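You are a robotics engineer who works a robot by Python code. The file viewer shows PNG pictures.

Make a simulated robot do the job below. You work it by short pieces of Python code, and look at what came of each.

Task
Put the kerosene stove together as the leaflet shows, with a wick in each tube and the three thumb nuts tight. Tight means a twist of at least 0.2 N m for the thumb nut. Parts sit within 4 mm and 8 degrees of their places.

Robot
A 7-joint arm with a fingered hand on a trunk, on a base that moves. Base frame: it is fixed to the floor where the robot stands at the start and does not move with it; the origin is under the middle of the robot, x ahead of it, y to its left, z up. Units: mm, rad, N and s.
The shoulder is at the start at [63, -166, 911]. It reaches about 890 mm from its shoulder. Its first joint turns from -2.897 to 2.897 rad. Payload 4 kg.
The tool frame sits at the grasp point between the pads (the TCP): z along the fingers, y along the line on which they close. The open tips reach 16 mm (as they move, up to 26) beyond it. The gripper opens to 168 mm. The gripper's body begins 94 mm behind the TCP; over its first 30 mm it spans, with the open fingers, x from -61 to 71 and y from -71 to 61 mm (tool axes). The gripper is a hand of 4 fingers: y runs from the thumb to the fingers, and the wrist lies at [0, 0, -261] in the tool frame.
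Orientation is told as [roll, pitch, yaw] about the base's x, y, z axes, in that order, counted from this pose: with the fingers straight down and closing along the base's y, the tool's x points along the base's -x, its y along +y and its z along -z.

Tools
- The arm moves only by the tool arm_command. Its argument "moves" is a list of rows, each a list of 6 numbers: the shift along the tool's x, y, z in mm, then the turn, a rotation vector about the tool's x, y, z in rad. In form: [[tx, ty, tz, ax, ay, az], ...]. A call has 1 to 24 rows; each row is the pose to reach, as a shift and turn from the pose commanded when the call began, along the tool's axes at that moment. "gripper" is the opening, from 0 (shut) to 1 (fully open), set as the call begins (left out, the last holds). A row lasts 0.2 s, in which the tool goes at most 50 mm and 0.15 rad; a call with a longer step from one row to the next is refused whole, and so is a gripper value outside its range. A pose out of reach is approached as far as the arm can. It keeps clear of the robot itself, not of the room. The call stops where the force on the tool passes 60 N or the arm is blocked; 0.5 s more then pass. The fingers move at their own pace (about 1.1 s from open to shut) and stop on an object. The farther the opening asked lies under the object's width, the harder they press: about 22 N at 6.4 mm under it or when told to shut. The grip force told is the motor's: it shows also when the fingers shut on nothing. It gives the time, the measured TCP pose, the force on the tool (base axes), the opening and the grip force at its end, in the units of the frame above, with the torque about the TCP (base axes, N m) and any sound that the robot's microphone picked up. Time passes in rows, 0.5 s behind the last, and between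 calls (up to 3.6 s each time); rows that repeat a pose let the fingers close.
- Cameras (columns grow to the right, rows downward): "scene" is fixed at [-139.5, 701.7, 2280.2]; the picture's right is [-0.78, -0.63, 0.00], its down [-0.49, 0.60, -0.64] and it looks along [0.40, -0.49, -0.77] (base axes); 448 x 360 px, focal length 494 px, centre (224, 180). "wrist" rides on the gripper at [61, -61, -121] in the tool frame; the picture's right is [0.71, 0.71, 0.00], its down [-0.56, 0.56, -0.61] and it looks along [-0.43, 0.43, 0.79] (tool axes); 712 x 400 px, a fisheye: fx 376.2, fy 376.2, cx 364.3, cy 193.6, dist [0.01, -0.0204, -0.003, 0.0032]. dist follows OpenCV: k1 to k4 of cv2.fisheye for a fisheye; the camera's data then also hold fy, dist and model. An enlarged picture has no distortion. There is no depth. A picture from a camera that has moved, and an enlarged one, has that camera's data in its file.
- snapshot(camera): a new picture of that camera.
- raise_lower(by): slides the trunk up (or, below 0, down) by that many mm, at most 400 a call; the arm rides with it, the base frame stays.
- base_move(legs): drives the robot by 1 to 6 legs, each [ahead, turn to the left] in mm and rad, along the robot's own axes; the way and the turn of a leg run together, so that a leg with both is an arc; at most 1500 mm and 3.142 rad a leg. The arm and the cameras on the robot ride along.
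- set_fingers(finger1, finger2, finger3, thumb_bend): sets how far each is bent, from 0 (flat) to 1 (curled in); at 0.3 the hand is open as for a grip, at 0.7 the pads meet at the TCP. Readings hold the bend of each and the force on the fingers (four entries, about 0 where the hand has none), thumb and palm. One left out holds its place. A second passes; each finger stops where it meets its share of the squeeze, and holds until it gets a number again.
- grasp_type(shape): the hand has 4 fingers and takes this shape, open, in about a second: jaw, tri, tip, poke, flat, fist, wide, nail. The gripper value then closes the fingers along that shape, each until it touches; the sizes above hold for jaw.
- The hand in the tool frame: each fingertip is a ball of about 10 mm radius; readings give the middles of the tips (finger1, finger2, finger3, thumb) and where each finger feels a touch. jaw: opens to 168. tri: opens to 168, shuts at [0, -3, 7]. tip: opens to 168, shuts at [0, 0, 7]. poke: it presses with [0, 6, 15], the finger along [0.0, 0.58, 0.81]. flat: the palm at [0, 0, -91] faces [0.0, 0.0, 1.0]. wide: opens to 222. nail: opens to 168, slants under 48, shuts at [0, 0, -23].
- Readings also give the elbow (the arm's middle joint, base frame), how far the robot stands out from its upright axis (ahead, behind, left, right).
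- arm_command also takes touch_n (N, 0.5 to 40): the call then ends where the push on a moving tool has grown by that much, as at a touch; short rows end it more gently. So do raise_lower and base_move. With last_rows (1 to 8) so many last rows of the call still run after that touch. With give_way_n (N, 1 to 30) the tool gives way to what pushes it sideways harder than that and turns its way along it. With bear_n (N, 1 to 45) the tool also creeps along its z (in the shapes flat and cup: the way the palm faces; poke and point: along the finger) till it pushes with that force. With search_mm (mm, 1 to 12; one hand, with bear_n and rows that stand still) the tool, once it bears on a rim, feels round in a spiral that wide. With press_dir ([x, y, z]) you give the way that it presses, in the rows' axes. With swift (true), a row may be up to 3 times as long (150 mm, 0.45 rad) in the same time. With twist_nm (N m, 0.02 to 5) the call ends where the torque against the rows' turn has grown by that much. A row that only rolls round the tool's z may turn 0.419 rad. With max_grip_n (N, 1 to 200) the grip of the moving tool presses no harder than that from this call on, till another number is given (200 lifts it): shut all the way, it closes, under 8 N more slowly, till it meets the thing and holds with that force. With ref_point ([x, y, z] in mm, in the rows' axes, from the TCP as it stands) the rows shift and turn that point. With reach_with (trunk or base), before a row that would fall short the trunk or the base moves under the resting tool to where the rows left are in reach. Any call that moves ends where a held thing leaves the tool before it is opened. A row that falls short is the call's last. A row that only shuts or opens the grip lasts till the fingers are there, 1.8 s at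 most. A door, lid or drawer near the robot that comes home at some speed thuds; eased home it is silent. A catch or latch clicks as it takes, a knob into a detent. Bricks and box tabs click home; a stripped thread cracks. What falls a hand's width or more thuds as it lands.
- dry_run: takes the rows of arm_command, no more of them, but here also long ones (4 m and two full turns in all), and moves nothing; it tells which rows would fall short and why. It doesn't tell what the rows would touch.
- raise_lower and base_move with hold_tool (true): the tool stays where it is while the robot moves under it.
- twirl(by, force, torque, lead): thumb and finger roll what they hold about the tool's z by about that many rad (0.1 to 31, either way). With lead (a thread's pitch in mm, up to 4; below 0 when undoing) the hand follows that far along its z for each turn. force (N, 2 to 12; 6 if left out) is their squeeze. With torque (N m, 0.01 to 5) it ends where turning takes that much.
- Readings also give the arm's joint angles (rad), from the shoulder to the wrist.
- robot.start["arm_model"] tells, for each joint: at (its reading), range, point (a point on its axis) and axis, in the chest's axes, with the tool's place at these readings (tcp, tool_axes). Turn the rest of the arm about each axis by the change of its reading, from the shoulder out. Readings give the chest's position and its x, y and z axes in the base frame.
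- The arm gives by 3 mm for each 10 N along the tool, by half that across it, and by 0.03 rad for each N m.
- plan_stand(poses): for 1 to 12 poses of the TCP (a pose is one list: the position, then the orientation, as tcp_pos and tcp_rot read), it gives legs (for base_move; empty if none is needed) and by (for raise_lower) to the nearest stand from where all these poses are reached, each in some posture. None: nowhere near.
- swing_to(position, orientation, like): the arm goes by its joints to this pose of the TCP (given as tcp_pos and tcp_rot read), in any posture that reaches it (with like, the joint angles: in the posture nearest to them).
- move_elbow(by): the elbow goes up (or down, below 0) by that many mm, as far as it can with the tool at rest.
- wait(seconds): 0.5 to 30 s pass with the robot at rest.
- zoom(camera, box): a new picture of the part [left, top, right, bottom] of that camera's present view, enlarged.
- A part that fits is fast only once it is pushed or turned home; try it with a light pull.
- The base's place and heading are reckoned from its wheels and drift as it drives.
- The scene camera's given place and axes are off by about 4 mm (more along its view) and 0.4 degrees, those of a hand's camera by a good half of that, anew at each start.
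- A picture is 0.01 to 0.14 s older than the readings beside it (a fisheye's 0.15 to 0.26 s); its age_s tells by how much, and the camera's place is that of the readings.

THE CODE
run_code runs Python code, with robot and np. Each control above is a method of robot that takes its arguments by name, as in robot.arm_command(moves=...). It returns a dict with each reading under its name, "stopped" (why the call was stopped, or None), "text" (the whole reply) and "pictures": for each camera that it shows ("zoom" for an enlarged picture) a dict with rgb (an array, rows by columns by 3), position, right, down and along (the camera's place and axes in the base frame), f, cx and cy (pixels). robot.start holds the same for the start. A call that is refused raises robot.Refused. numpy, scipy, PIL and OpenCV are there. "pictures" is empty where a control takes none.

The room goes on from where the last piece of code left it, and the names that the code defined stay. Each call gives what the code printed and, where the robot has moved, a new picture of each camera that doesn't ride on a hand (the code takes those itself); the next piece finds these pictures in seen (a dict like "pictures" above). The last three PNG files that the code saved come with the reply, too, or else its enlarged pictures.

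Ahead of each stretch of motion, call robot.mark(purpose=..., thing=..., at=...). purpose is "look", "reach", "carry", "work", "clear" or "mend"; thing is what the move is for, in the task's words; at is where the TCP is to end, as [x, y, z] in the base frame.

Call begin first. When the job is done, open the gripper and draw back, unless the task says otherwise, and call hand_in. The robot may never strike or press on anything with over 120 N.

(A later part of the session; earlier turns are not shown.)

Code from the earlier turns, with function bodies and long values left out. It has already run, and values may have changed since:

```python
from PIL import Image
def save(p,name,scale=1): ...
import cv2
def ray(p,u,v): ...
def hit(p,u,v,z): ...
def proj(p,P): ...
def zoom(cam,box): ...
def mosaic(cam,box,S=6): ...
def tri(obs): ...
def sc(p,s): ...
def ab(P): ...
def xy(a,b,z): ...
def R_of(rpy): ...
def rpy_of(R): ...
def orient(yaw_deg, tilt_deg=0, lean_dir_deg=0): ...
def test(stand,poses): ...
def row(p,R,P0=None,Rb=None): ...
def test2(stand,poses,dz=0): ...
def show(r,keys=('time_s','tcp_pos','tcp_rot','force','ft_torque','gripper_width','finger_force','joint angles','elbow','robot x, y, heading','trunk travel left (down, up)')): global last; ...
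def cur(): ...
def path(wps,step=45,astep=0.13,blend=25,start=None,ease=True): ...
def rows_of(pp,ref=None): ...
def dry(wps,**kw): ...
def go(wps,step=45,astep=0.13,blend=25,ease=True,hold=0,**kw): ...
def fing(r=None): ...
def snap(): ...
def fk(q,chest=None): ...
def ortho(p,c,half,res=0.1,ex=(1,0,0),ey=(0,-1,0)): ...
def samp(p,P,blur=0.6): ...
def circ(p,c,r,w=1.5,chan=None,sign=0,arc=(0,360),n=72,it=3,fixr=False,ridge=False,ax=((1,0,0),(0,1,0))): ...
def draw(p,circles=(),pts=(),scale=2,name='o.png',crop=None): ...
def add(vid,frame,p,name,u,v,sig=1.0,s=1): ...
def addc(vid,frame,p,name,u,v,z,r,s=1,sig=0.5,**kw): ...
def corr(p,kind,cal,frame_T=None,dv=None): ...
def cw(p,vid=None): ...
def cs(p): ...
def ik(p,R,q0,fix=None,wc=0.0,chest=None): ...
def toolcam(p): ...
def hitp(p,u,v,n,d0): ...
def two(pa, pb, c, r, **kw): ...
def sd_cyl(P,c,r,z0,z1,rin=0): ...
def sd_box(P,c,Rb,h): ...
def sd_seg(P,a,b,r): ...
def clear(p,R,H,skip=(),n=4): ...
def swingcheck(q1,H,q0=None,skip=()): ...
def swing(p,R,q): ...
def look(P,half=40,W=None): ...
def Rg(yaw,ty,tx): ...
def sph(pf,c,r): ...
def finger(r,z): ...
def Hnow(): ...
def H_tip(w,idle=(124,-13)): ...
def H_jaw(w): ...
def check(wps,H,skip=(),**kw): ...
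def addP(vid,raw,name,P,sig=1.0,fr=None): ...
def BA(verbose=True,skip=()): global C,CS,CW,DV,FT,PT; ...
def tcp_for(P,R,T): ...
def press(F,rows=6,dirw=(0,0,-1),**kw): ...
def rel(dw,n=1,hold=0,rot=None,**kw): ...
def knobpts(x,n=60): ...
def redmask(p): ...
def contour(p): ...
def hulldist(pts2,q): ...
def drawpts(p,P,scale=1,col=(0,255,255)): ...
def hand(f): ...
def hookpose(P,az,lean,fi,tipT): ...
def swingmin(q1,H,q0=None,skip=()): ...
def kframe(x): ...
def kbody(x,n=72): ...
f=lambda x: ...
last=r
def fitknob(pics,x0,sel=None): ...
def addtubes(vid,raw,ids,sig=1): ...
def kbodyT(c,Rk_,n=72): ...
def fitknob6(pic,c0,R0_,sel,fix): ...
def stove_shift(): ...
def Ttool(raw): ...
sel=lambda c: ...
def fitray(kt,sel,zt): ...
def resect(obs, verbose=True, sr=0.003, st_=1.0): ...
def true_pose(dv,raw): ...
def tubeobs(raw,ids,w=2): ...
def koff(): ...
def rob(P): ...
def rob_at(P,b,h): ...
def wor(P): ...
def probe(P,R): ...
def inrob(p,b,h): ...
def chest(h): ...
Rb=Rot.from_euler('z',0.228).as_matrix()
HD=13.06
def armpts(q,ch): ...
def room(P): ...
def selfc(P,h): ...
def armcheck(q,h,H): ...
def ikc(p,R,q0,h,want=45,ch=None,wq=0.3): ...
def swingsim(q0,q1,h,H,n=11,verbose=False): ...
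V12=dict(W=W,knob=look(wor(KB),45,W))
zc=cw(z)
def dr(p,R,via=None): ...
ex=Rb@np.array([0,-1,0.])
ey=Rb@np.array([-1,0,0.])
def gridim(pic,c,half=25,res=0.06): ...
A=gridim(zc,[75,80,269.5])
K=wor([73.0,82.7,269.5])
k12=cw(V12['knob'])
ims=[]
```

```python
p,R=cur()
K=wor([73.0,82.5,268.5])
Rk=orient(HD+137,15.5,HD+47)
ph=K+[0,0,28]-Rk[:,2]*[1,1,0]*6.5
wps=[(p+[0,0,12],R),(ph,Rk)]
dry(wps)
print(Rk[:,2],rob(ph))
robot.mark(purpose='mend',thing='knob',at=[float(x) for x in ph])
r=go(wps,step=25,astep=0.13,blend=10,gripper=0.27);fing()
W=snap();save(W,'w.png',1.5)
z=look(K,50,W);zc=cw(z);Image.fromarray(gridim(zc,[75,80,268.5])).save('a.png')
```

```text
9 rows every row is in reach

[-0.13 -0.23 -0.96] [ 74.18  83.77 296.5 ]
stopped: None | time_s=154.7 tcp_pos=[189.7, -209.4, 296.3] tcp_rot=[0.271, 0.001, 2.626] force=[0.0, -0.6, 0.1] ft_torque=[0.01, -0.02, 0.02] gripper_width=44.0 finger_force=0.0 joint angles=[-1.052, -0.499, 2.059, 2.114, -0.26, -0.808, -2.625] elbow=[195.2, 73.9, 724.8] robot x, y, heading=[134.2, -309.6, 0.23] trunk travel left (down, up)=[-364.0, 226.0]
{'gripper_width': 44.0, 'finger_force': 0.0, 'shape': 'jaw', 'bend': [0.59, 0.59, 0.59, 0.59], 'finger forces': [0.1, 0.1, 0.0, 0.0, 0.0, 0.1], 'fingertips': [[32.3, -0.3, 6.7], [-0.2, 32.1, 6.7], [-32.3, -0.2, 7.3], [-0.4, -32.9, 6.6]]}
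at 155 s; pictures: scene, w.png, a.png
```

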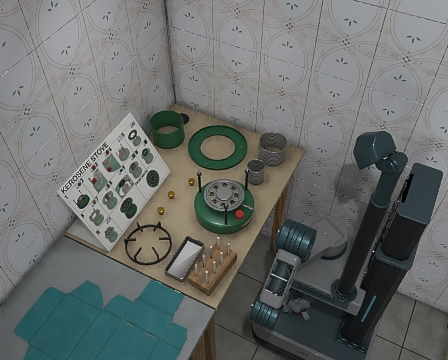

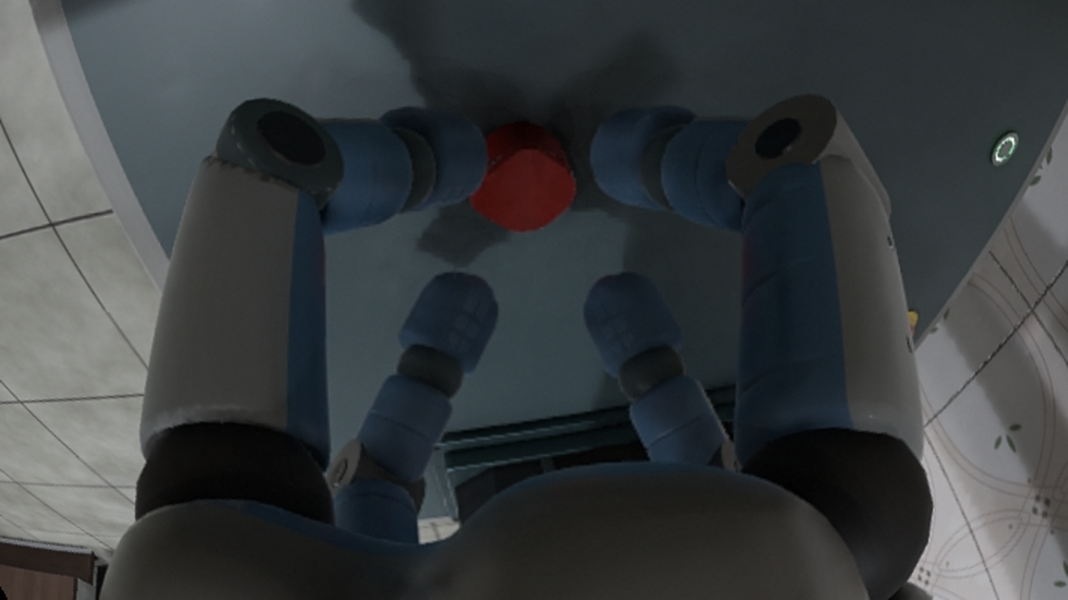

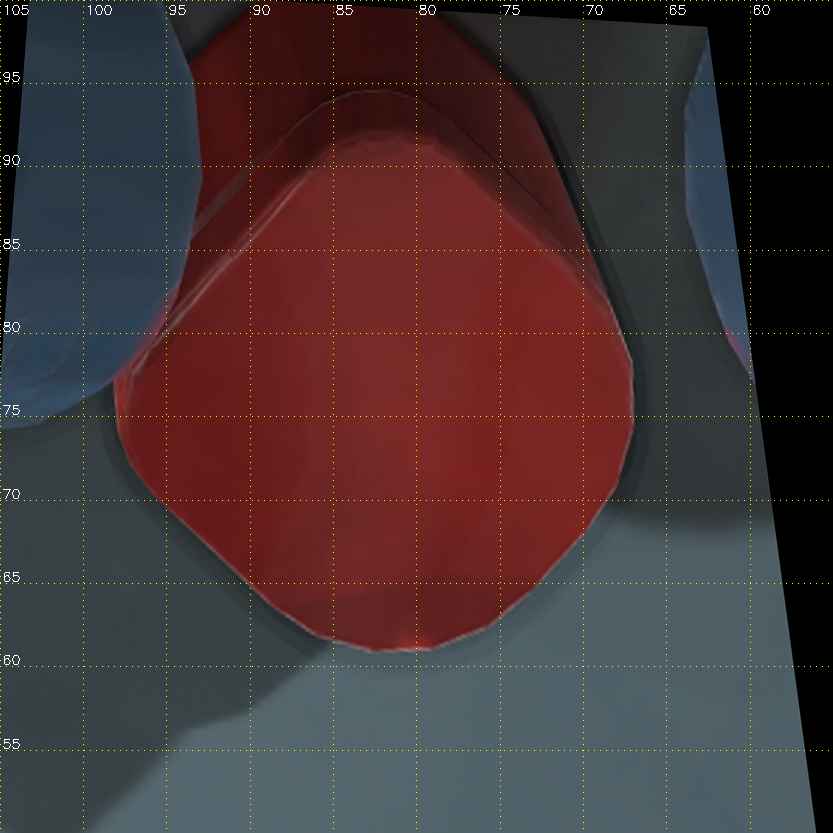

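```python
K=wor([75.5,82.5,268.5])
def lowest(Pxy,Rk,lo=262,hi=286):
    P=lambda z:np.r_[(Pxy-Rk[:,2]*6.5)[:2],z]
    t=dr(P(hi),Rk)
    if 'every row' not in t: return t[:110]
    for it in range(6):
        mid=(lo+hi)/2
        if 'every row' in dr(P(mid),Rk,(P(hi),Rk)):hi=mid
        else:lo=mid
    return hi
for lean in (13,14,15,15.5,17): print(lean,lowest(K,orient(HD+137,lean,HD+47)))
for y in (110,135,160,185,205):
    print(y,[(lean,lowest(wor([78,y,268]),orient(HD+137,lean,HD+47))) for lean in (0,4,8,12)])
```

```text
13 would fall short: row 1 (row 1: joint 3 at its end (1 is at the shoulder); short by 10.0 mm and 0.052 rad; no 
14 would fall short: row 1 (row 1: joint 3 at its end (1 is at the shoulder); short by 8.0 mm and 0.017 rad; anot
15 277.0
15.5 277.0
17 277.75
110 [(0, 'would fall short: row 1 (row 1: joint 3 at its end (1 is at the shoulder); short by 29.0 mm and 0.279 rad; no '), (4, "would fall short: row 1 (row 1: the arm would meet the robot's body; short by 28.0 mm and 0.192 rad; no clear "), (8, "would fall short: row 1 (row 1: the arm would meet the robot's body; short by 19.0 mm and 0.087 rad; no clear "), (12, 276.25)]
135 [(0, "would fall short: row 1 (row 1: the arm would meet the robot's body; short by 49.0 mm and 0.262 rad; no clear "), (4, 283.0), (8, 274.75), (12, 277.0)]
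160 [(0, 274.0), (4, 271.0), (8, 274.75), (12, 277.0)]
185 [(0, 270.25), (4, 272.5), (8, 274.75), (12, 277.0)]
205 [(0, 271.0), (4, 272.5), (8, 274.75), (12, 277.0)]
at 155 s; pictures: scene
```

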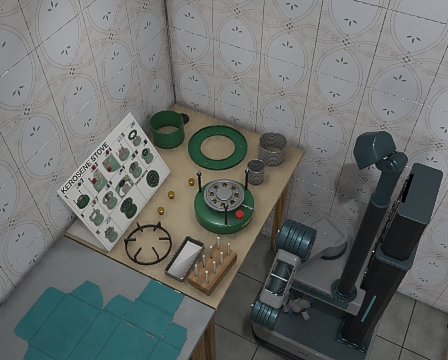

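```python
p,R=cur()
def Pk(x,y,z,Rk): return np.r_[(wor([x,y,0])-Rk[:,2]*6.5)[:2],z]
pg=Pk(75.5,82.5,277.2,Rk)
r=go([(pg,Rk)],step=7,ease=False,touch_n=2.5);fing();print(r['text'].split('\n')[-1])
W=snap();save(W,'w.png',1.5)
z=look(K,60,W);zc=cw(z);save(z,'z.png');Image.fromarray(gridim(zc,[75,80,268.5])).save('a.png')
p,R=cur();print([rob(p+R@np.array(f)).round(1) for f in last['fingertips']])
```

```text
stopped: None | time_s=155.7 tcp_pos=[190.0, -209.1, 280.4] tcp_rot=[0.271, 0.0, 2.625] force=[0.7, 0.4, -0.8] ft_torque=[-0.02, -0.01, 0.03] gripper_width=44.0 finger_force=0.0 joint angles=[-0.995, -0.979, 2.063, 2.026, -0.36, -0.803, -2.269] elbow=[122.0, 33.1, 723.3] robot x, y, heading=[134.2, -309.6, 0.23] trunk travel left (down, up)=[-364.0, 226.0]
{'gripper_width': 44.0, 'finger_force': 0.0, 'shape': 'jaw', 'bend': [0.59, 0.59, 0.59, 0.59], 'finger forces': [0.0, 0.0, 0.0, 0.0, 0.0, 0.0], 'fingertips': [[32.3, -0.3, 6.7], [-0.2, 32.1, 6.7], [-32.3, -0.2, 7.3], [-0.4, -32.9, 6.6]]}
stops so far: 1
[array([ 99.2,  60.5, 273.9]), array([ 54.1,  59.6, 282.5]), array([ 51.5, 104.1, 273.3]), array([ 96.4, 105.8, 265.2])]
at 156 s; pictures: scene, w.png, z.png, a.png
```

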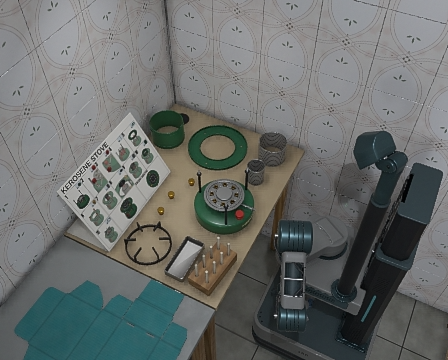

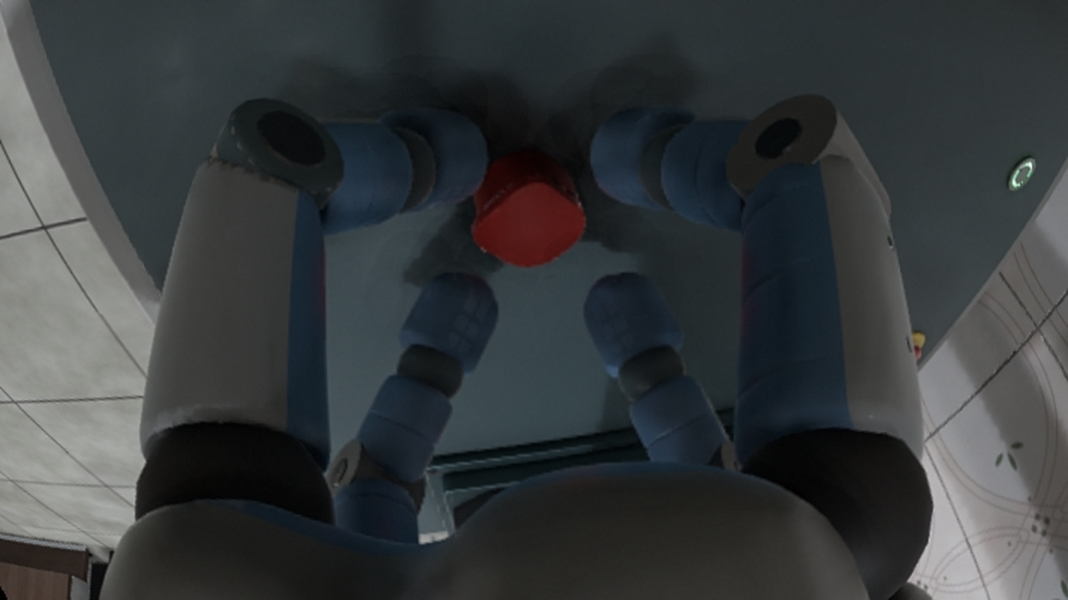

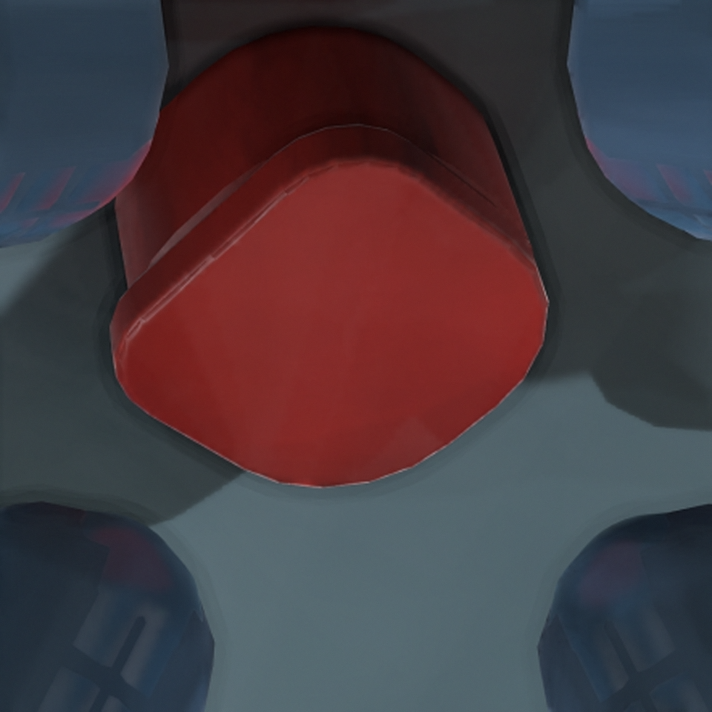

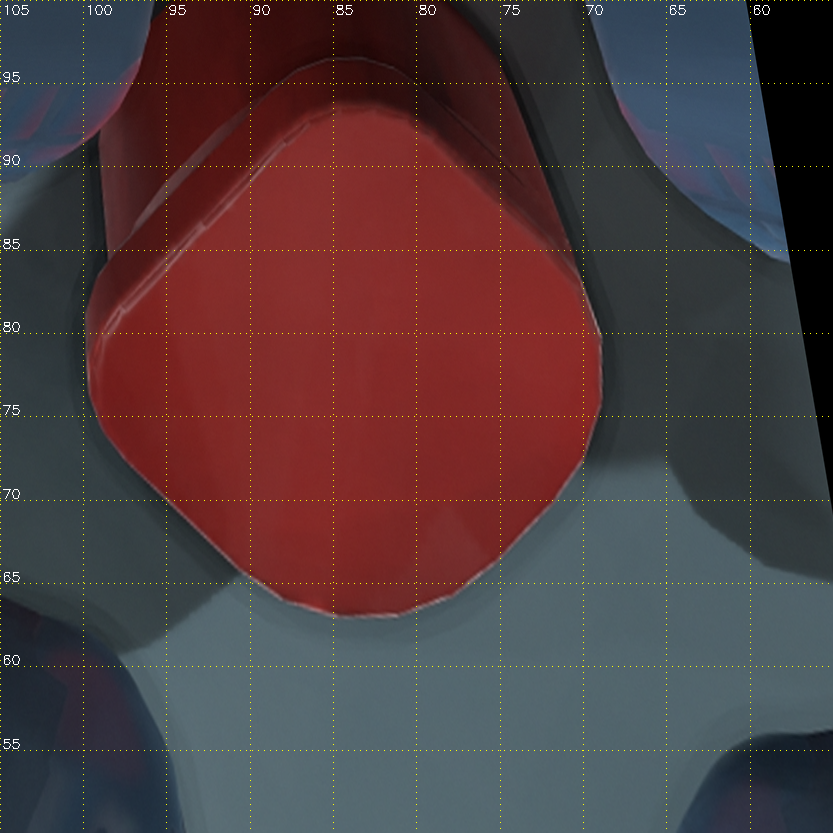

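```python
p,R=cur()
pg=Pk(77.8,84.3,277.0,Rk)
r=go([(pg,Rk)],step=2,ease=False,hold=1,gripper=0.195,max_grip_n=5);fing()
p,R=cur();print([rob(p+R@np.array(f)).round(1) for f in last['fingertips']])
r=robot.set_fingers(finger1=0.68,finger3=0.68);show(r);fing()
p,R=cur();print([rob(p+R@np.array(f)).round(1) for f in last['fingertips']])
W=snap();save(W,'w.png',1.5)
z=look(K,60,W);zc=cw(z);save(z,'z.png')
```

```text
stopped: None | time_s=156.8 tcp_pos=[189.9, -209.1, 280.5] tcp_rot=[0.271, 0.0, 2.625] force=[-0.1, 0.0, -0.8] ft_torque=[-0.04, 0.02, 0.0] gripper_width=31.8 finger_force=0.0 joint angles=[-0.997, -0.977, 2.063, 2.028, -0.36, -0.803, -2.271] elbow=[122.0, 33.1, 723.3] robot x, y, heading=[134.2, -309.6, 0.23] trunk travel left (down, up)=[-364.0, 226.0]
{'gripper_width': 31.8, 'finger_force': 0.0, 'shape': 'jaw', 'bend': [0.63, 0.63, 0.62, 0.62], 'finger forces': [0.1, 0.0, 0.0, 0.0, 0.0, 0.0], 'fingertips': [[24.9, 0.1, 5.1], [0.1, 24.8, 6.1], [-26.2, -0.3, 6.4], [0.1, -25.9, 5.7]]}
[array([ 93.7,  65.6, 275.6]), array([ 59.1,  64.7, 281.3]), array([ 56.1, 100.2, 274.3]), array([ 92.3, 100.7, 268.1])]
stopped: None | time_s=157.7 tcp_pos=[189.9, -209.0, 280.5] tcp_rot=[0.271, 0.0, 2.625] force=[0.0, 0.4, 0.0] ft_torque=[0.03, -0.01, 0.0] gripper_width=18.8 finger_force=0.0 joint angles=[-0.997, -0.977, 2.063, 2.028, -0.36, -0.803, -2.271] elbow=[122.0, 33.1, 723.3] robot x, y, heading=[134.2, -309.6, 0.23] trunk travel left (down, up)=[-364.0, 226.0]
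{'gripper_width': 18.8, 'finger_force': 0.0, 'shape': 'fingers', 'bend': [0.64, 0.62, 0.64, 0.62], 'finger forces': [0.1, 0.1, 0.0, 0.0, 0.0, 0.0], 'fingertips': [[21.7, 0.0, 5.8], [0.0, 26.0, 7.0], [-22.7, 0.0, 6.9], [0.1, -25.9, 5.7]]}
[array([ 91.3,  67.8, 274.9]), array([ 58.1,  63.8, 280.7]), array([ 58.4,  97.6, 273.9]), array([ 92.3, 100.8, 268.1])]
at 158 s; pictures: scene, w.png, z.png
```

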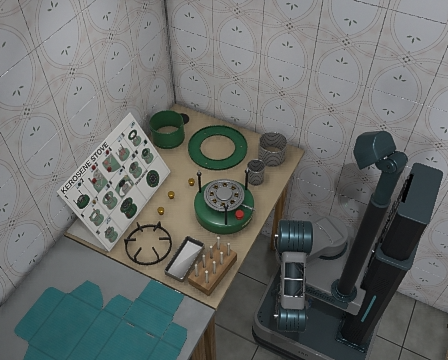

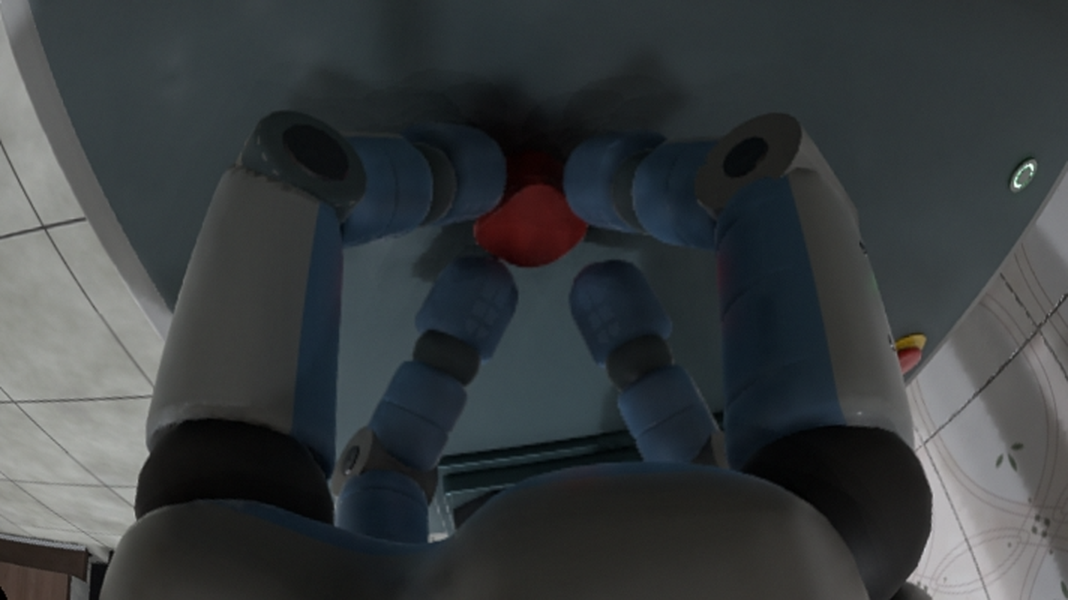

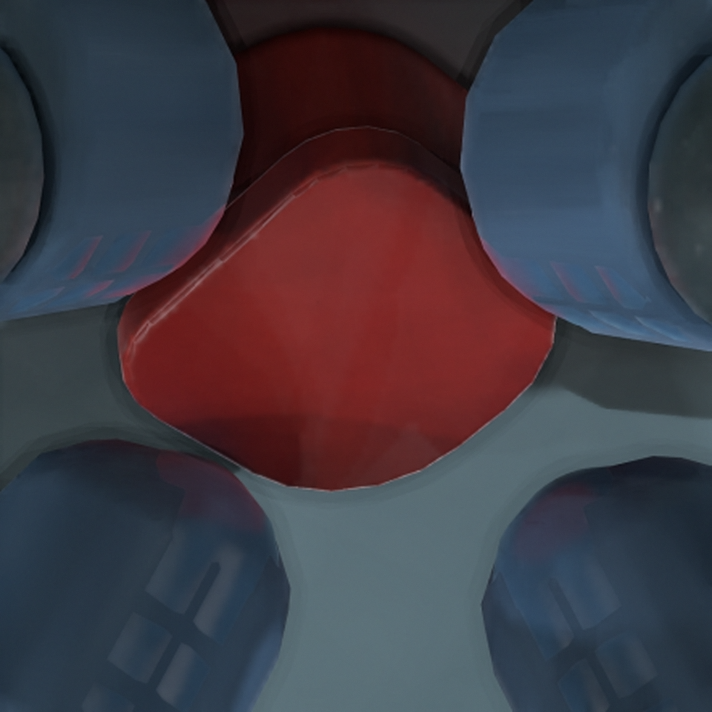

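```python
r=robot.wait(seconds=1.0);show(r);fing()
p,R=cur();print([rob(p+R@np.array(f)).round(1) for f in last['fingertips']])
if 'touch' in r: print(r['touch'])
W=snap();save(W,'w.png',1.5)
z=look(K,60,W);zc=cw(z);save(z,'z.png')
```

```text
stopped: None | time_s=158.7 tcp_pos=[190.1, -209.1, 280.8] tcp_rot=[0.271, 0.0, 2.625] force=[0.4, -0.2, 1.5] ft_torque=[-0.03, -0.01, 0.0] gripper_width=17.4 finger_force=0.5 joint angles=[-0.997, -0.977, 2.063, 2.028, -0.36, -0.803, -2.271] elbow=[122.2, 34.3, 723.5] robot x, y, heading=[134.2, -309.6, 0.23] trunk travel left (down, up)=[-364.0, 226.0]
{'gripper_width': 17.4, 'finger_force': 0.5, 'shape': 'fingers', 'bend': [0.65, 0.62, 0.64, 0.62], 'finger forces': [1.2, 0.0, 0.7, 0.1, 0.0, 0.0], 'fingertips': [[19.3, -0.7, 6.3], [0.0, 26.0, 7.0], [-20.9, 0.1, 6.1], [0.1, -25.9, 5.7]], 'touch': [[13.7, -2.0, 11.6], None, [-15.2, -0.3, 12.1], None]}
[array([ 90.1,  69.6, 274.5]), array([ 58.3,  63.7, 281. ]), array([ 60. ,  96.4, 274.9]), array([ 92.5, 100.6, 268.4])]
[[13.7, -2.0, 11.6], None, [-15.2, -0.3, 12.1], None]
at 159 s; pictures: scene, w.png, z.png
```

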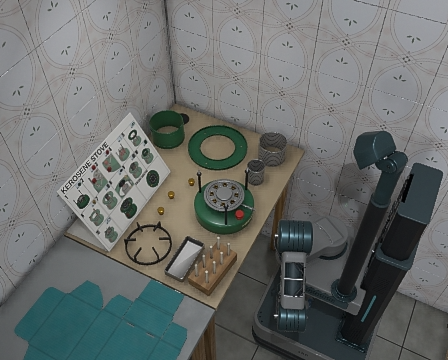

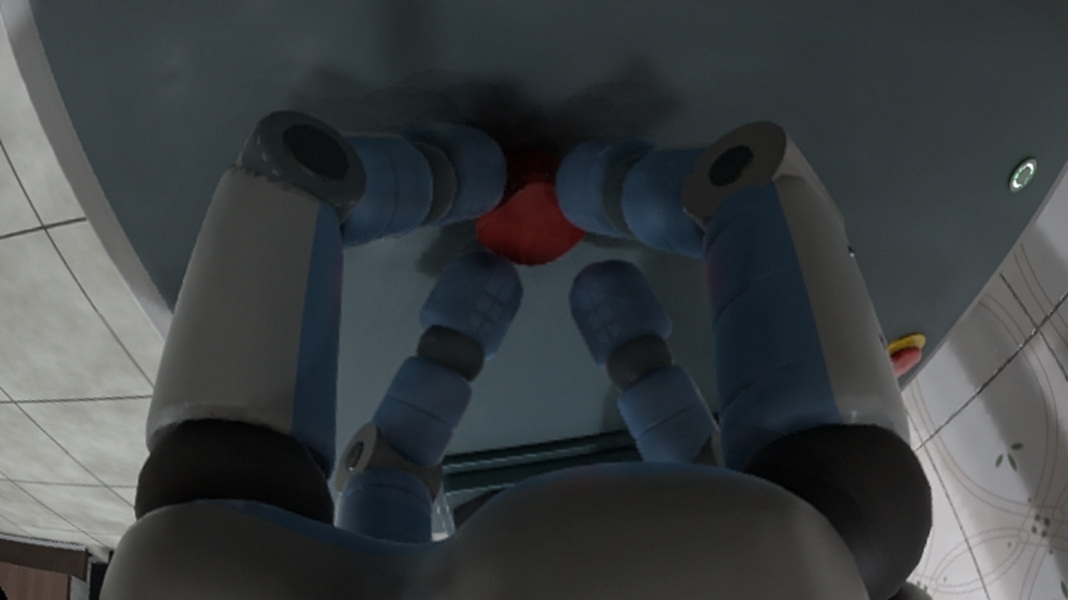

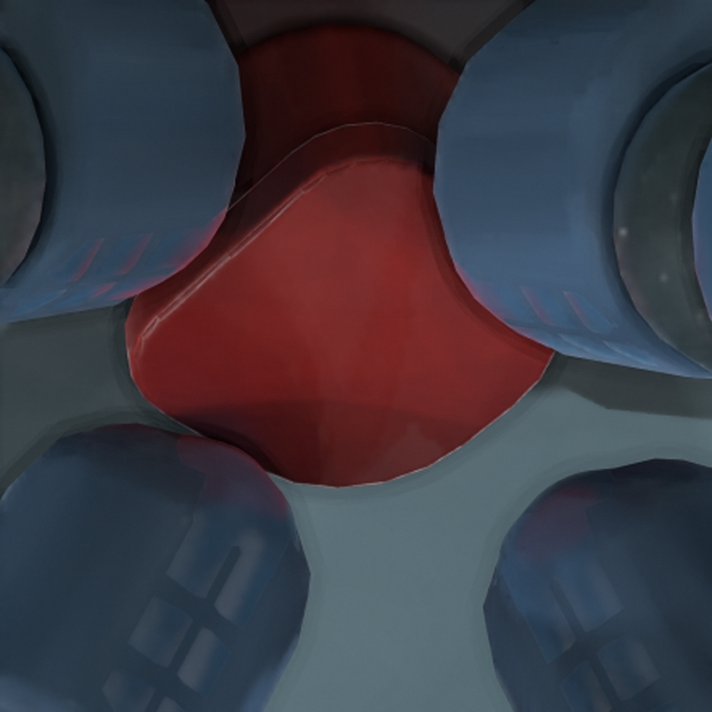

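```python
for x,y in ((62,110),(50,135),(40,160),(40,180)):
    print(x,y,[(lean,str(lowest(wor([x,y,268]),orient(HD+137,lean,HD+47)))[:30]) for lean in (0,4,8,12)])
p,R=cur()
a=np.radians(115);d=Rb@np.array([np.cos(a),np.sin(a),0])
robot.mark(purpose='mend',thing='knob',at=[float(x) for x in p+30*d])
r=rel(30*d,n=6);fing()
p,R=cur();print([rob(p+R@np.array(f)).round(1) for f in last['fingertips']])
W=snap();save(W,'w.png',1.5)
z=look(p+R[:,2]*12,60,W);zc=cw(z);save(z,'z.png')
```

```text
62 110 [(0, 'would fall short: row 1 (row 1'), (4, 'would fall short: row 1 (row 1'), (8, 'would fall short: row 1 (row 1'), (12, '277.0')]
50 135 [(0, 'would fall short: row 1 (row 1'), (4, 'would fall short: row 1 (row 1'), (8, '274.75'), (12, '277.0')]
40 160 [(0, 'would fall short: row 1 (row 1'), (4, '272.5'), (8, '274.75'), (12, '277.0')]
40 180 [(0, '271.0'), (4, '273.25'), (8, '275.5'), (12, '277.0')]
stopped: None | time_s=160.2 tcp_pos=[171.9, -184.2, 282.5] tcp_rot=[0.271, 0.0, 2.625] force=[0.0, -0.8, 0.7] ft_torque=[-0.03, -0.03, 0.03] gripper_width=17.6 finger_force=1.6 joint angles=[-1.021, -0.956, 1.986, 2.025, -0.333, -0.73, -2.229] elbow=[110.8, 45.6, 742.9] robot x, y, heading=[134.2, -309.6, 0.23] trunk travel left (down, up)=[-364.0, 226.0]
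{'gripper_width': 17.6, 'finger_force': 1.6, 'shape': 'fingers', 'bend': [0.65, 0.62, 0.65, 0.62], 'finger forces': [1.7, 0.0, 1.0, 0.0, 0.0, 0.0], 'fingertips': [[19.3, -0.7, 6.3], [0.0, 26.0, 7.0], [-20.0, -0.4, 7.4], [0.1, -25.9, 5.7]], 'touch': [[13.9, -1.8, 12.0], None, [-13.6, -1.2, 11.9], None]}
[array([ 78. ,  98. , 276.2]), array([ 46.2,  92. , 282.7]), array([ 48.7, 124.2, 275.3]), array([ 80.4, 129. , 270.1])]
at 160 s; pictures: scene, w.png, z.png
```

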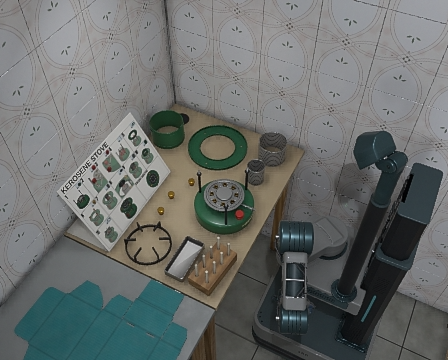

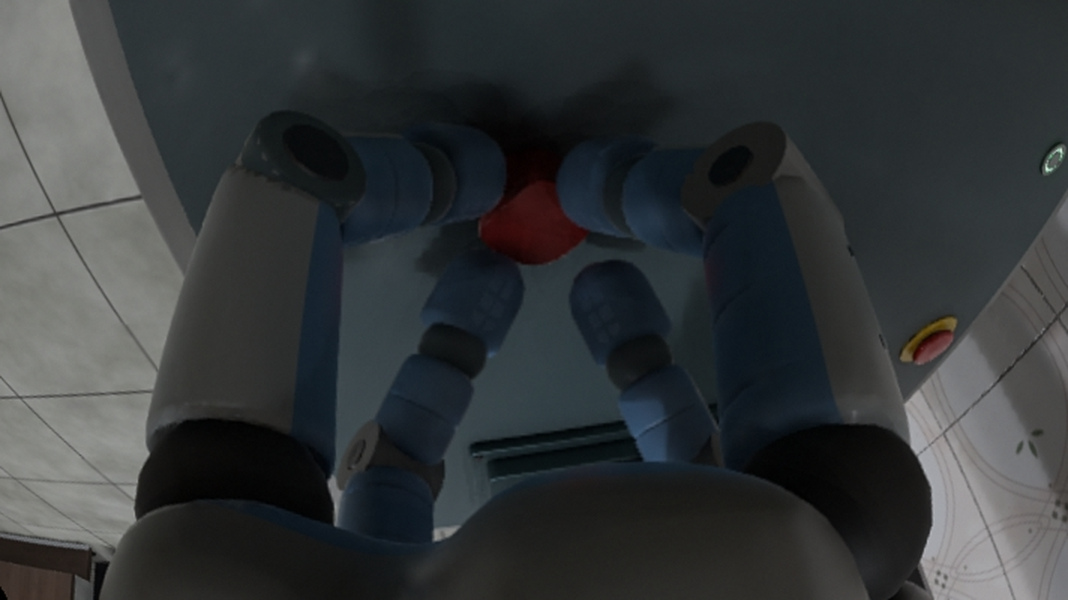

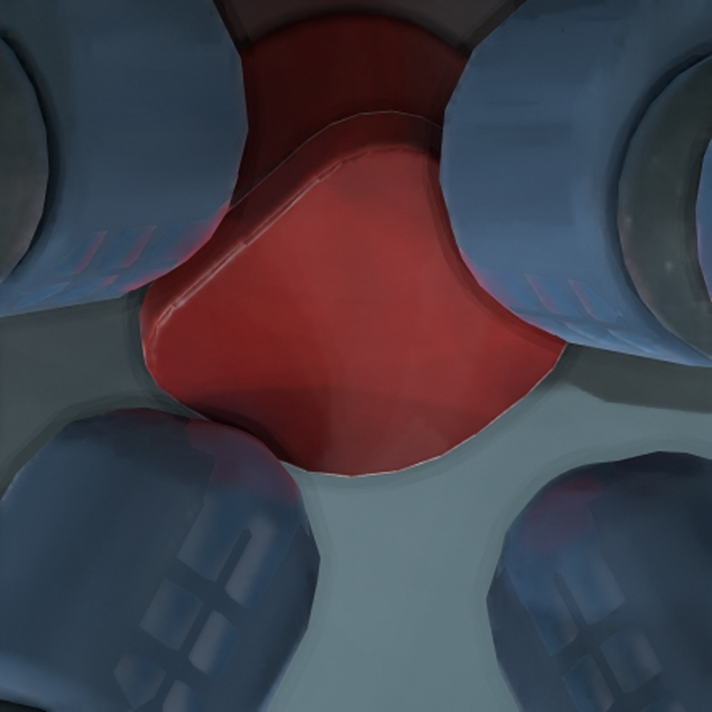

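```python
p,R=cur()
dd=Rb@np.array([0,78,-0.8])
print(dr(p+dd,R))
robot.mark(purpose='mend',thing='knob',at=[float(x) for x in p+dd])
r=rel(dd,n=11);fing()
p,R=cur();print([rob(p+R@np.array(f)).round(1) for f in last['fingertips']])
W=snap();save(W,'w.png',1.5)
z=look(p+R[:,2]*12,60,W);zc=cw(z);save(z,'z.png')
Image.fromarray(gridim(zc,[65,190,268.5])).save('a.png')
```

```text
every row is in reach
stopped: None | time_s=162.8 tcp_pos=[154.3, -108.9, 280.5] tcp_rot=[0.273, 0.002, 2.625] force=[0.3, -1.5, 2.5] ft_torque=[-0.02, -0.04, 0.01] gripper_width=18.0 finger_force=2.2 joint angles=[-0.925, -0.902, 1.799, 1.943, -0.253, -0.438, -2.264] elbow=[144.1, 76.5, 784.8] robot x, y, heading=[134.2, -309.6, 0.23] trunk travel left (down, up)=[-364.0, 226.0]
{'gripper_width': 18.0, 'finger_force': 2.2, 'shape': 'fingers', 'bend': [0.65, 0.62, 0.65, 0.62], 'finger forces': [3.0, 0.1, 1.7, 0.0, 0.1, 0.0], 'fingertips': [[20.8, 0.2, 6.8], [0.0, 26.0, 7.0], [-20.0, -0.4, 7.4], [0.1, -25.9, 5.7]], 'touch': [[13.9, -0.9, 12.3], None, [-13.4, -0.6, 12.0], None]}
[array([ 78.3, 173.6, 274. ]), array([ 46.1, 169.4, 280.8]), array([ 48.5, 201.5, 273.2]), array([ 80.3, 206.3, 268. ])]
at 163 s; pictures: scene, w.png, z.png, a.png
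```

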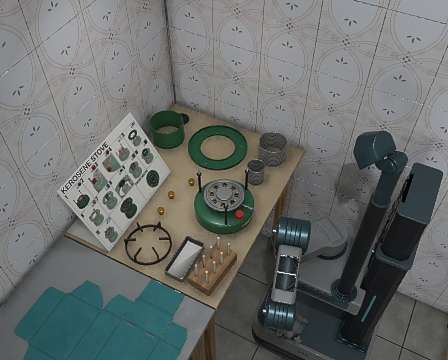

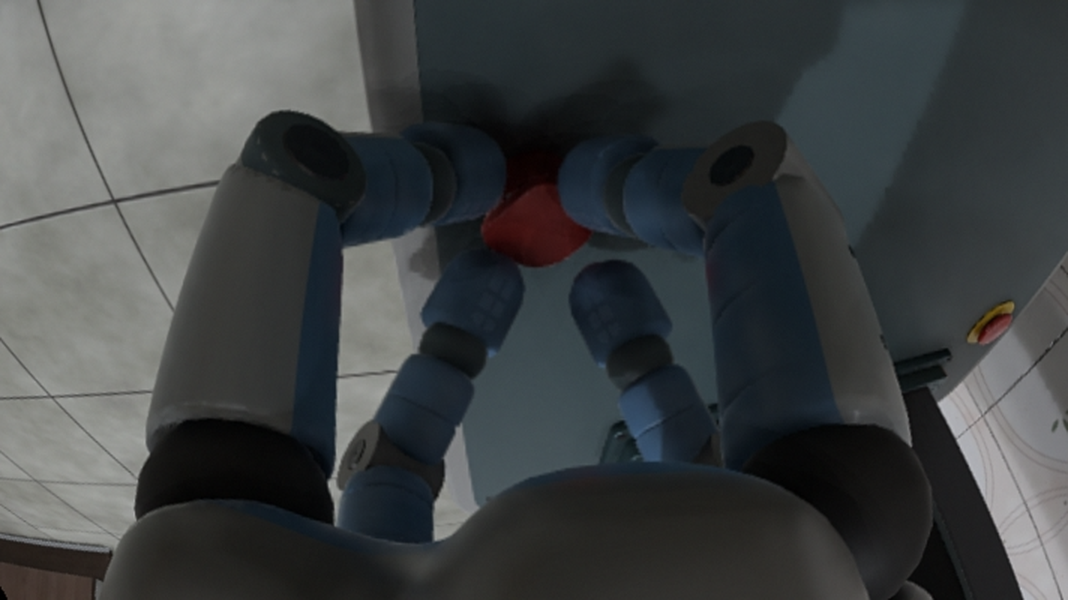

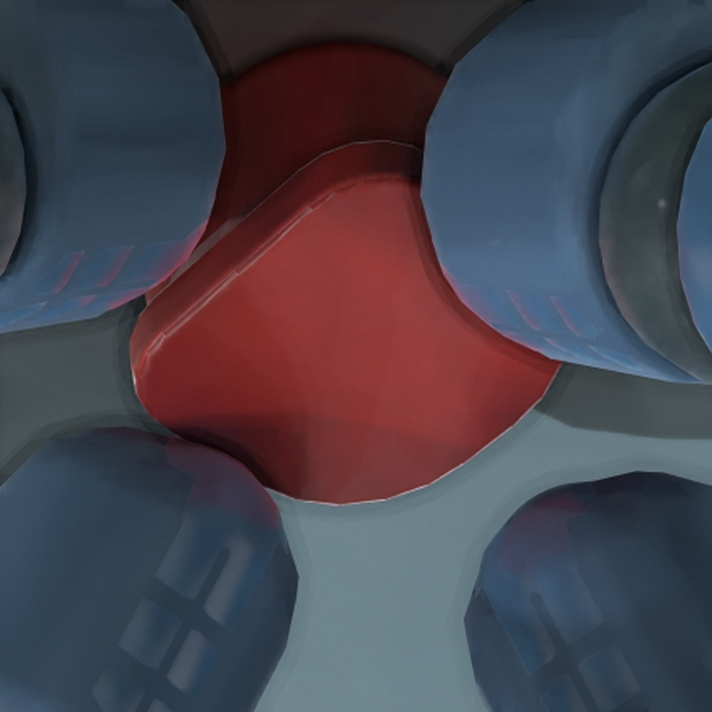

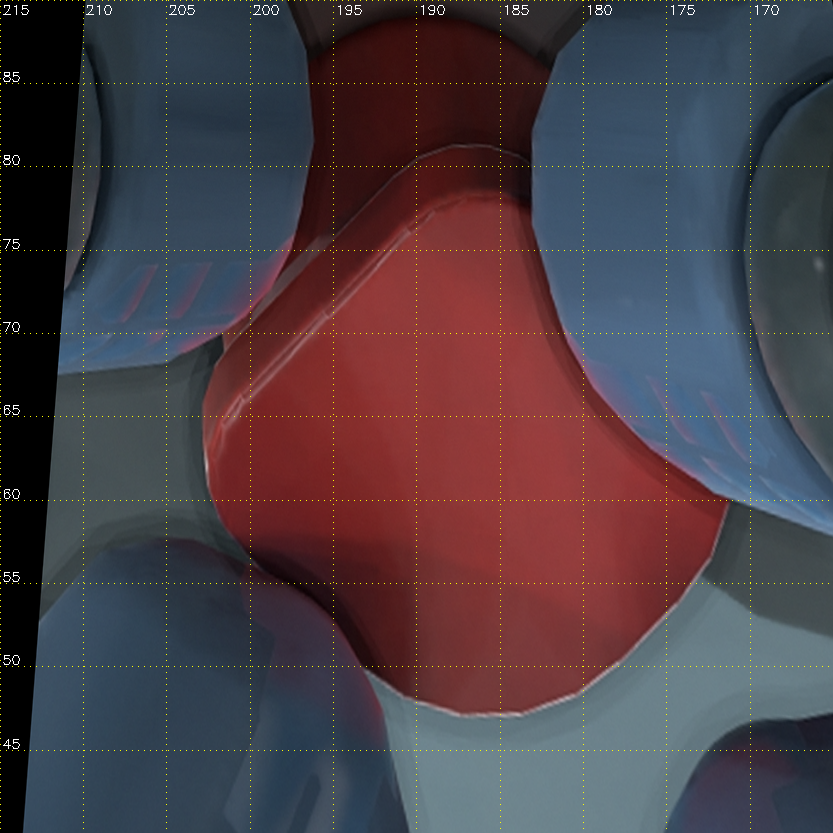

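```python
p,R=cur()
Rv=orient(HD+137)
pv=Pk(62.7,187.0,274.6,Rv)
wps=[(p+[0,0,2],R),(pv+[0,0,5],Rv),(pv,Rv)]
dry(wps,step=8,astep=0.08,blend=0)
robot.mark(purpose='reach',thing='knob',at=[float(x) for x in pv])
r=go(wps,step=8,astep=0.08,blend=0,ease=False,gripper=0.27,max_grip_n=12);fing()
p,R=cur();print([rob(p+R@np.array(f)).round(1) for f in last['fingertips']])
W=snap();save(W,'w.png',1.5)
z=look(p+R[:,2]*8,60,W);zc=cw(z);save(z,'z.png')
Image.fromarray(gridim(zc,[65,190,268.5])).save('a.png')
print([ (dz,dr(p-[0,0,dz],R)[:20]) for dz in (2,3,4,5,6)])
```

```text
6 rows every row is in reach

stopped: None | time_s=164.2 tcp_pos=[153.4, -110.5, 273.8] tcp_rot=[-0.003, -0.003, 2.615] force=[-0.5, 0.0, 0.2] ft_torque=[0.03, 0.0, -0.02] gripper_width=45.4 finger_force=0.1 joint angles=[-1.443, -0.864, 1.976, 2.051, 0.003, -0.888, -1.648] elbow=[-10.5, -0.0, 742.2] robot x, y, heading=[134.3, -309.6, 0.23] trunk travel left (down, up)=[-364.0, 226.0]
{'gripper_width': 45.4, 'finger_force': 0.1, 'shape': 'jaw', 'bend': [0.59, 0.59, 0.59, 0.59], 'finger forces': [0.0, 0.1, 0.1, 0.1, 0.0, 0.1], 'fingertips': [[33.0, 0.1, 6.7], [0.1, 33.0, 7.3], [-32.3, 0.4, 6.3], [-0.4, -32.5, 7.0]]}
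[array([ 87.1, 165.2, 267. ]), array([ 40.5, 163.7, 266.4]), array([ 39.3, 209.7, 267.6]), array([ 85.1, 211.8, 266.9])]
[(2, 'every row is in reac'), (3, 'every row is in reac'), (4, 'every row is in reac'), (5, 'would fall short: ro'), (6, 'would fall short: ro')]
at 164 s; pictures: scene, w.png, z.png, a.png
```

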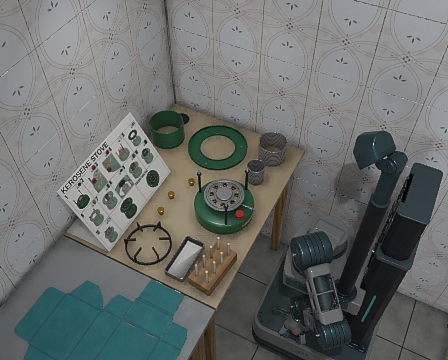

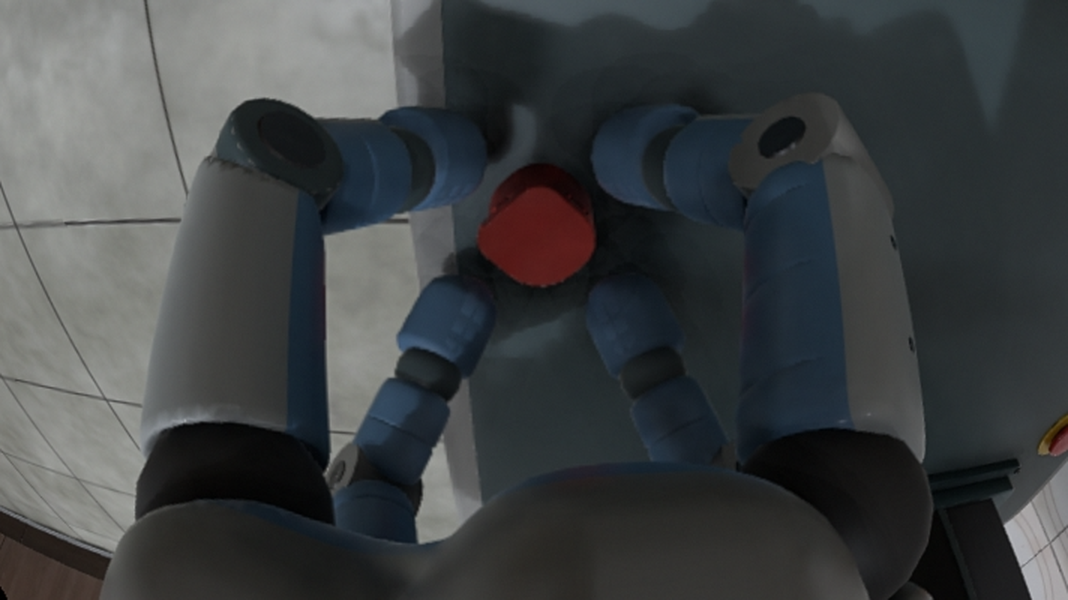

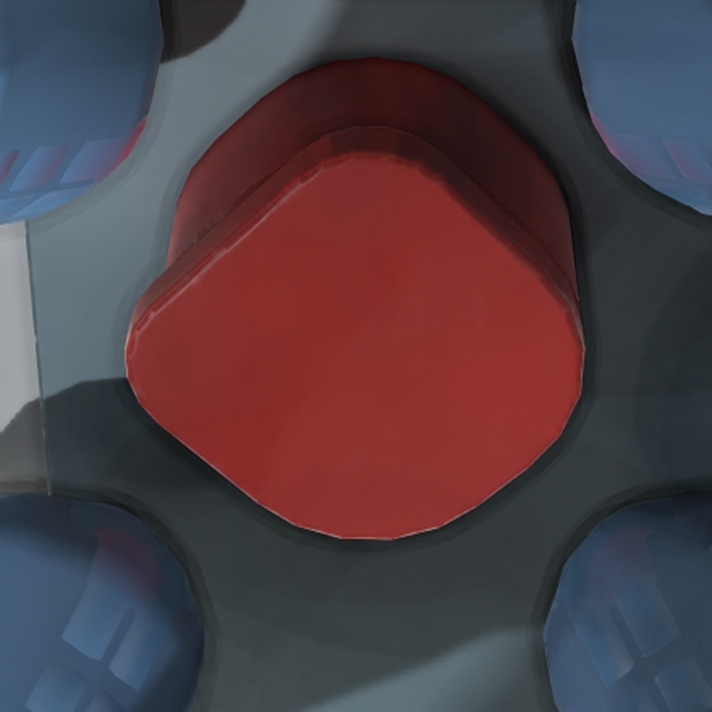

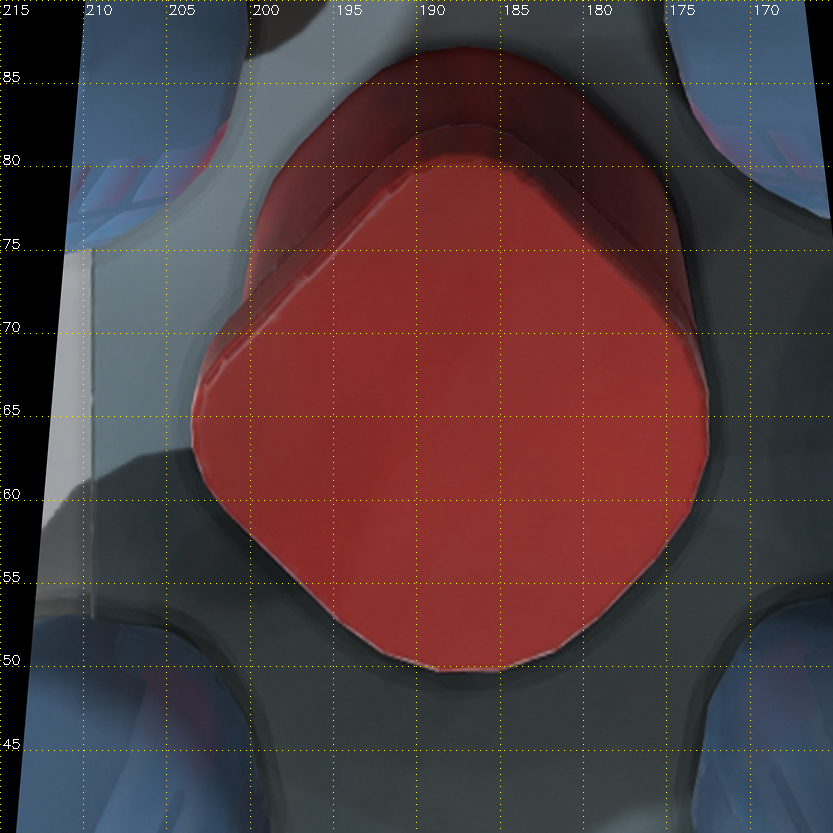

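```python
r=rel(Rb@np.array([1.3,0.3,-1.2]),n=1,hold=3,gripper=0.0,max_grip_n=12);fing()
p,R=cur();print([rob(p+R@np.array(f)).round(1) for f in last['fingertips']])
W=snap();save(W,'w.png',1.5)
z=look(p+R[:,2]*8,60,W);save(z,'z.png')
```

```text
stopped: None | time_s=165.5 tcp_pos=[153.3, -110.3, 272.9] tcp_rot=[-0.003, -0.003, 2.617] force=[0.2, 0.8, -0.2] ft_torque=[-0.01, 0.01, 0.01] gripper_width=23.6 finger_force=12.2 joint angles=[-1.433, -0.867, 1.979, 2.04, 0.003, -0.881, -1.656] elbow=[-10.0, 2.3, 743.1] robot x, y, heading=[134.2, -309.6, 0.23] trunk travel left (down, up)=[-364.0, 226.0]
{'gripper_width': 23.6, 'finger_force': 12.2, 'shape': 'jaw', 'bend': [0.64, 0.63, 0.64, 0.65], 'finger forces': [2.5, 2.5, 2.4, 0.1, 2.9, 0.0], 'fingertips': [[21.0, -0.4, 7.2], [0.6, 22.9, 7.3], [-23.0, 0.2, 7.3], [-0.1, -20.6, 7.0]], 'touch': [[12.3, 0.1, 7.4], [0.2, 16.1, 6.7], [-15.0, -0.4, 6.7], [0.2, -12.3, 7.4]]}
[array([ 78.6, 174. , 265.6]), array([ 47.8, 170.9, 265.5]), array([ 46.1, 203.6, 265.7]), array([ 77. , 203.2, 266. ])]
at 166 s; pictures: scene, w.png, z.png
```

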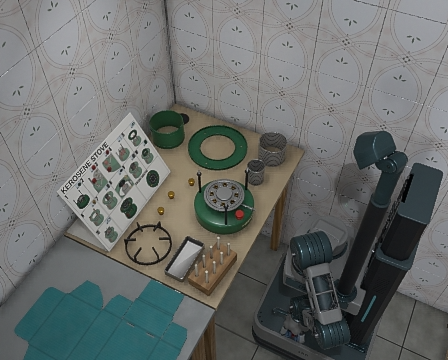

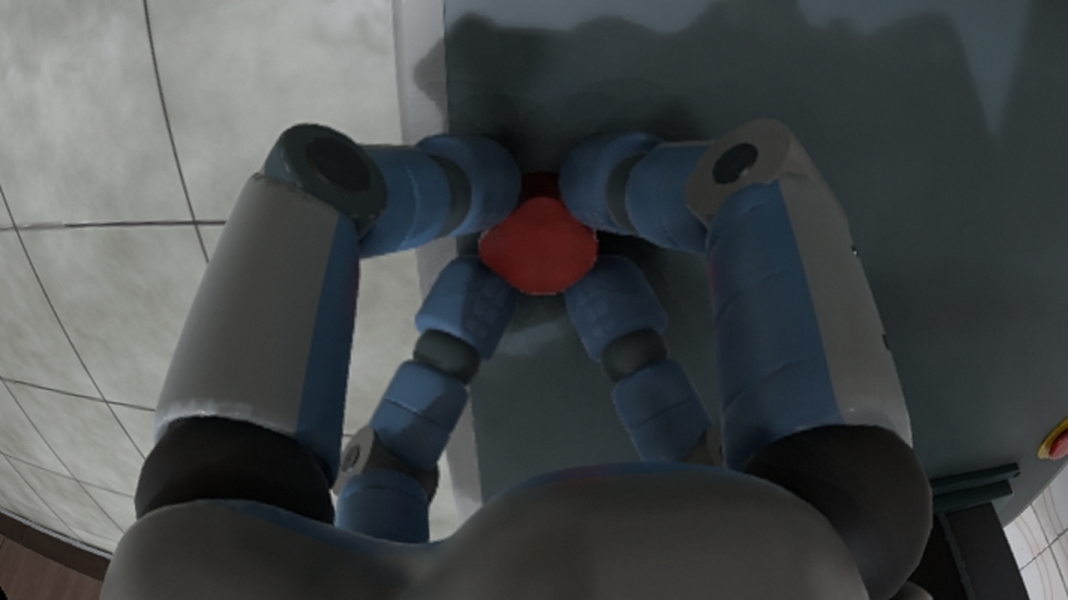

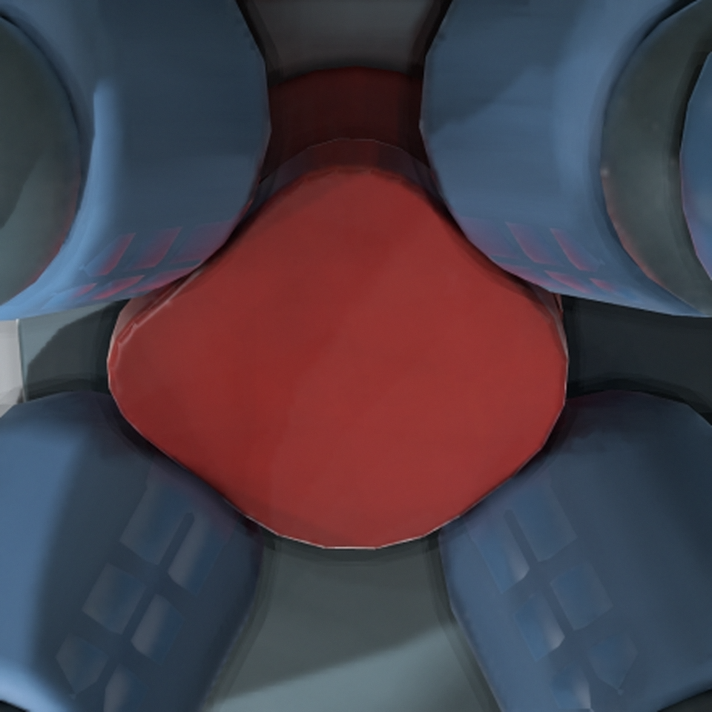

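```python
p,R=cur()
robot.mark(purpose='carry',thing='knob',at=[float(x) for x in p+[0,0,40]])
r=go([(p+[0,0,12],R),(p+[0,0,45]+Rb@np.array([0,8,0]),R)],step=12,blend=0);fing()
p,R=cur()
W=snap();z=look(p+R[:,2]*8,60,W);save(z,'z.png');zc=cw(z)
def toolim(zc,zt,half=22,res=0.06,c=(0,0)):
    p,R=cur()
    im=ortho(zc,p+R@np.array([c[0],c[1],zt]),half,res,R[:,0],R[:,1]).copy();n=im.shape[0]
    for g in range(-20,21,5):
        k=int((g+half)/res)
        if 0<=k<n:
            im[k,::6]=(255,255,0);im[::6,k]=(255,255,0)
            cv2.putText(im,str(int(c[0]+g)),(k+2,14),0,0.45,(255,255,255),1);cv2.putText(im,str(int(c[1]+g)),(2,k-2),0,0.45,(255,255,255),1)
    return im
Image.fromarray(np.hstack([toolim(zc,2),toolim(zc,5)])).save('a.png')
```

```text
stopped: None | time_s=167.7 tcp_pos=[153.8, -102.7, 317.0] tcp_rot=[-0.003, -0.003, 2.617] force=[0.3, 0.5, 0.1] ft_torque=[-0.01, -0.04, 0.03] gripper_width=21.4 finger_force=11.7 joint angles=[-1.48, -0.463, 1.848, 2.241, 0.002, -0.953, -2.016] elbow=[32.0, 70.3, 772.5] robot x, y, heading=[134.2, -309.6, 0.23] trunk travel left (down, up)=[-364.0, 226.0]
{'gripper_width': 21.4, 'finger_force': 11.7, 'shape': 'jaw', 'bend': [0.65, 0.64, 0.64, 0.66], 'finger forces': [10.5, 11.9, 9.6, 0.0, 12.9, 0.0], 'fingertips': [[20.0, -0.1, 5.8], [-0.1, 21.6, 7.3], [-22.7, 0.1, 6.3], [-0.1, -19.5, 7.1]], 'touch': [[13.0, 0.0, 6.2], [-0.4, 16.1, 7.1], [-15.4, 0.4, 5.9], [0.0, -12.3, 6.7]]}
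at 168 s; pictures: scene, z.png, a.png
```

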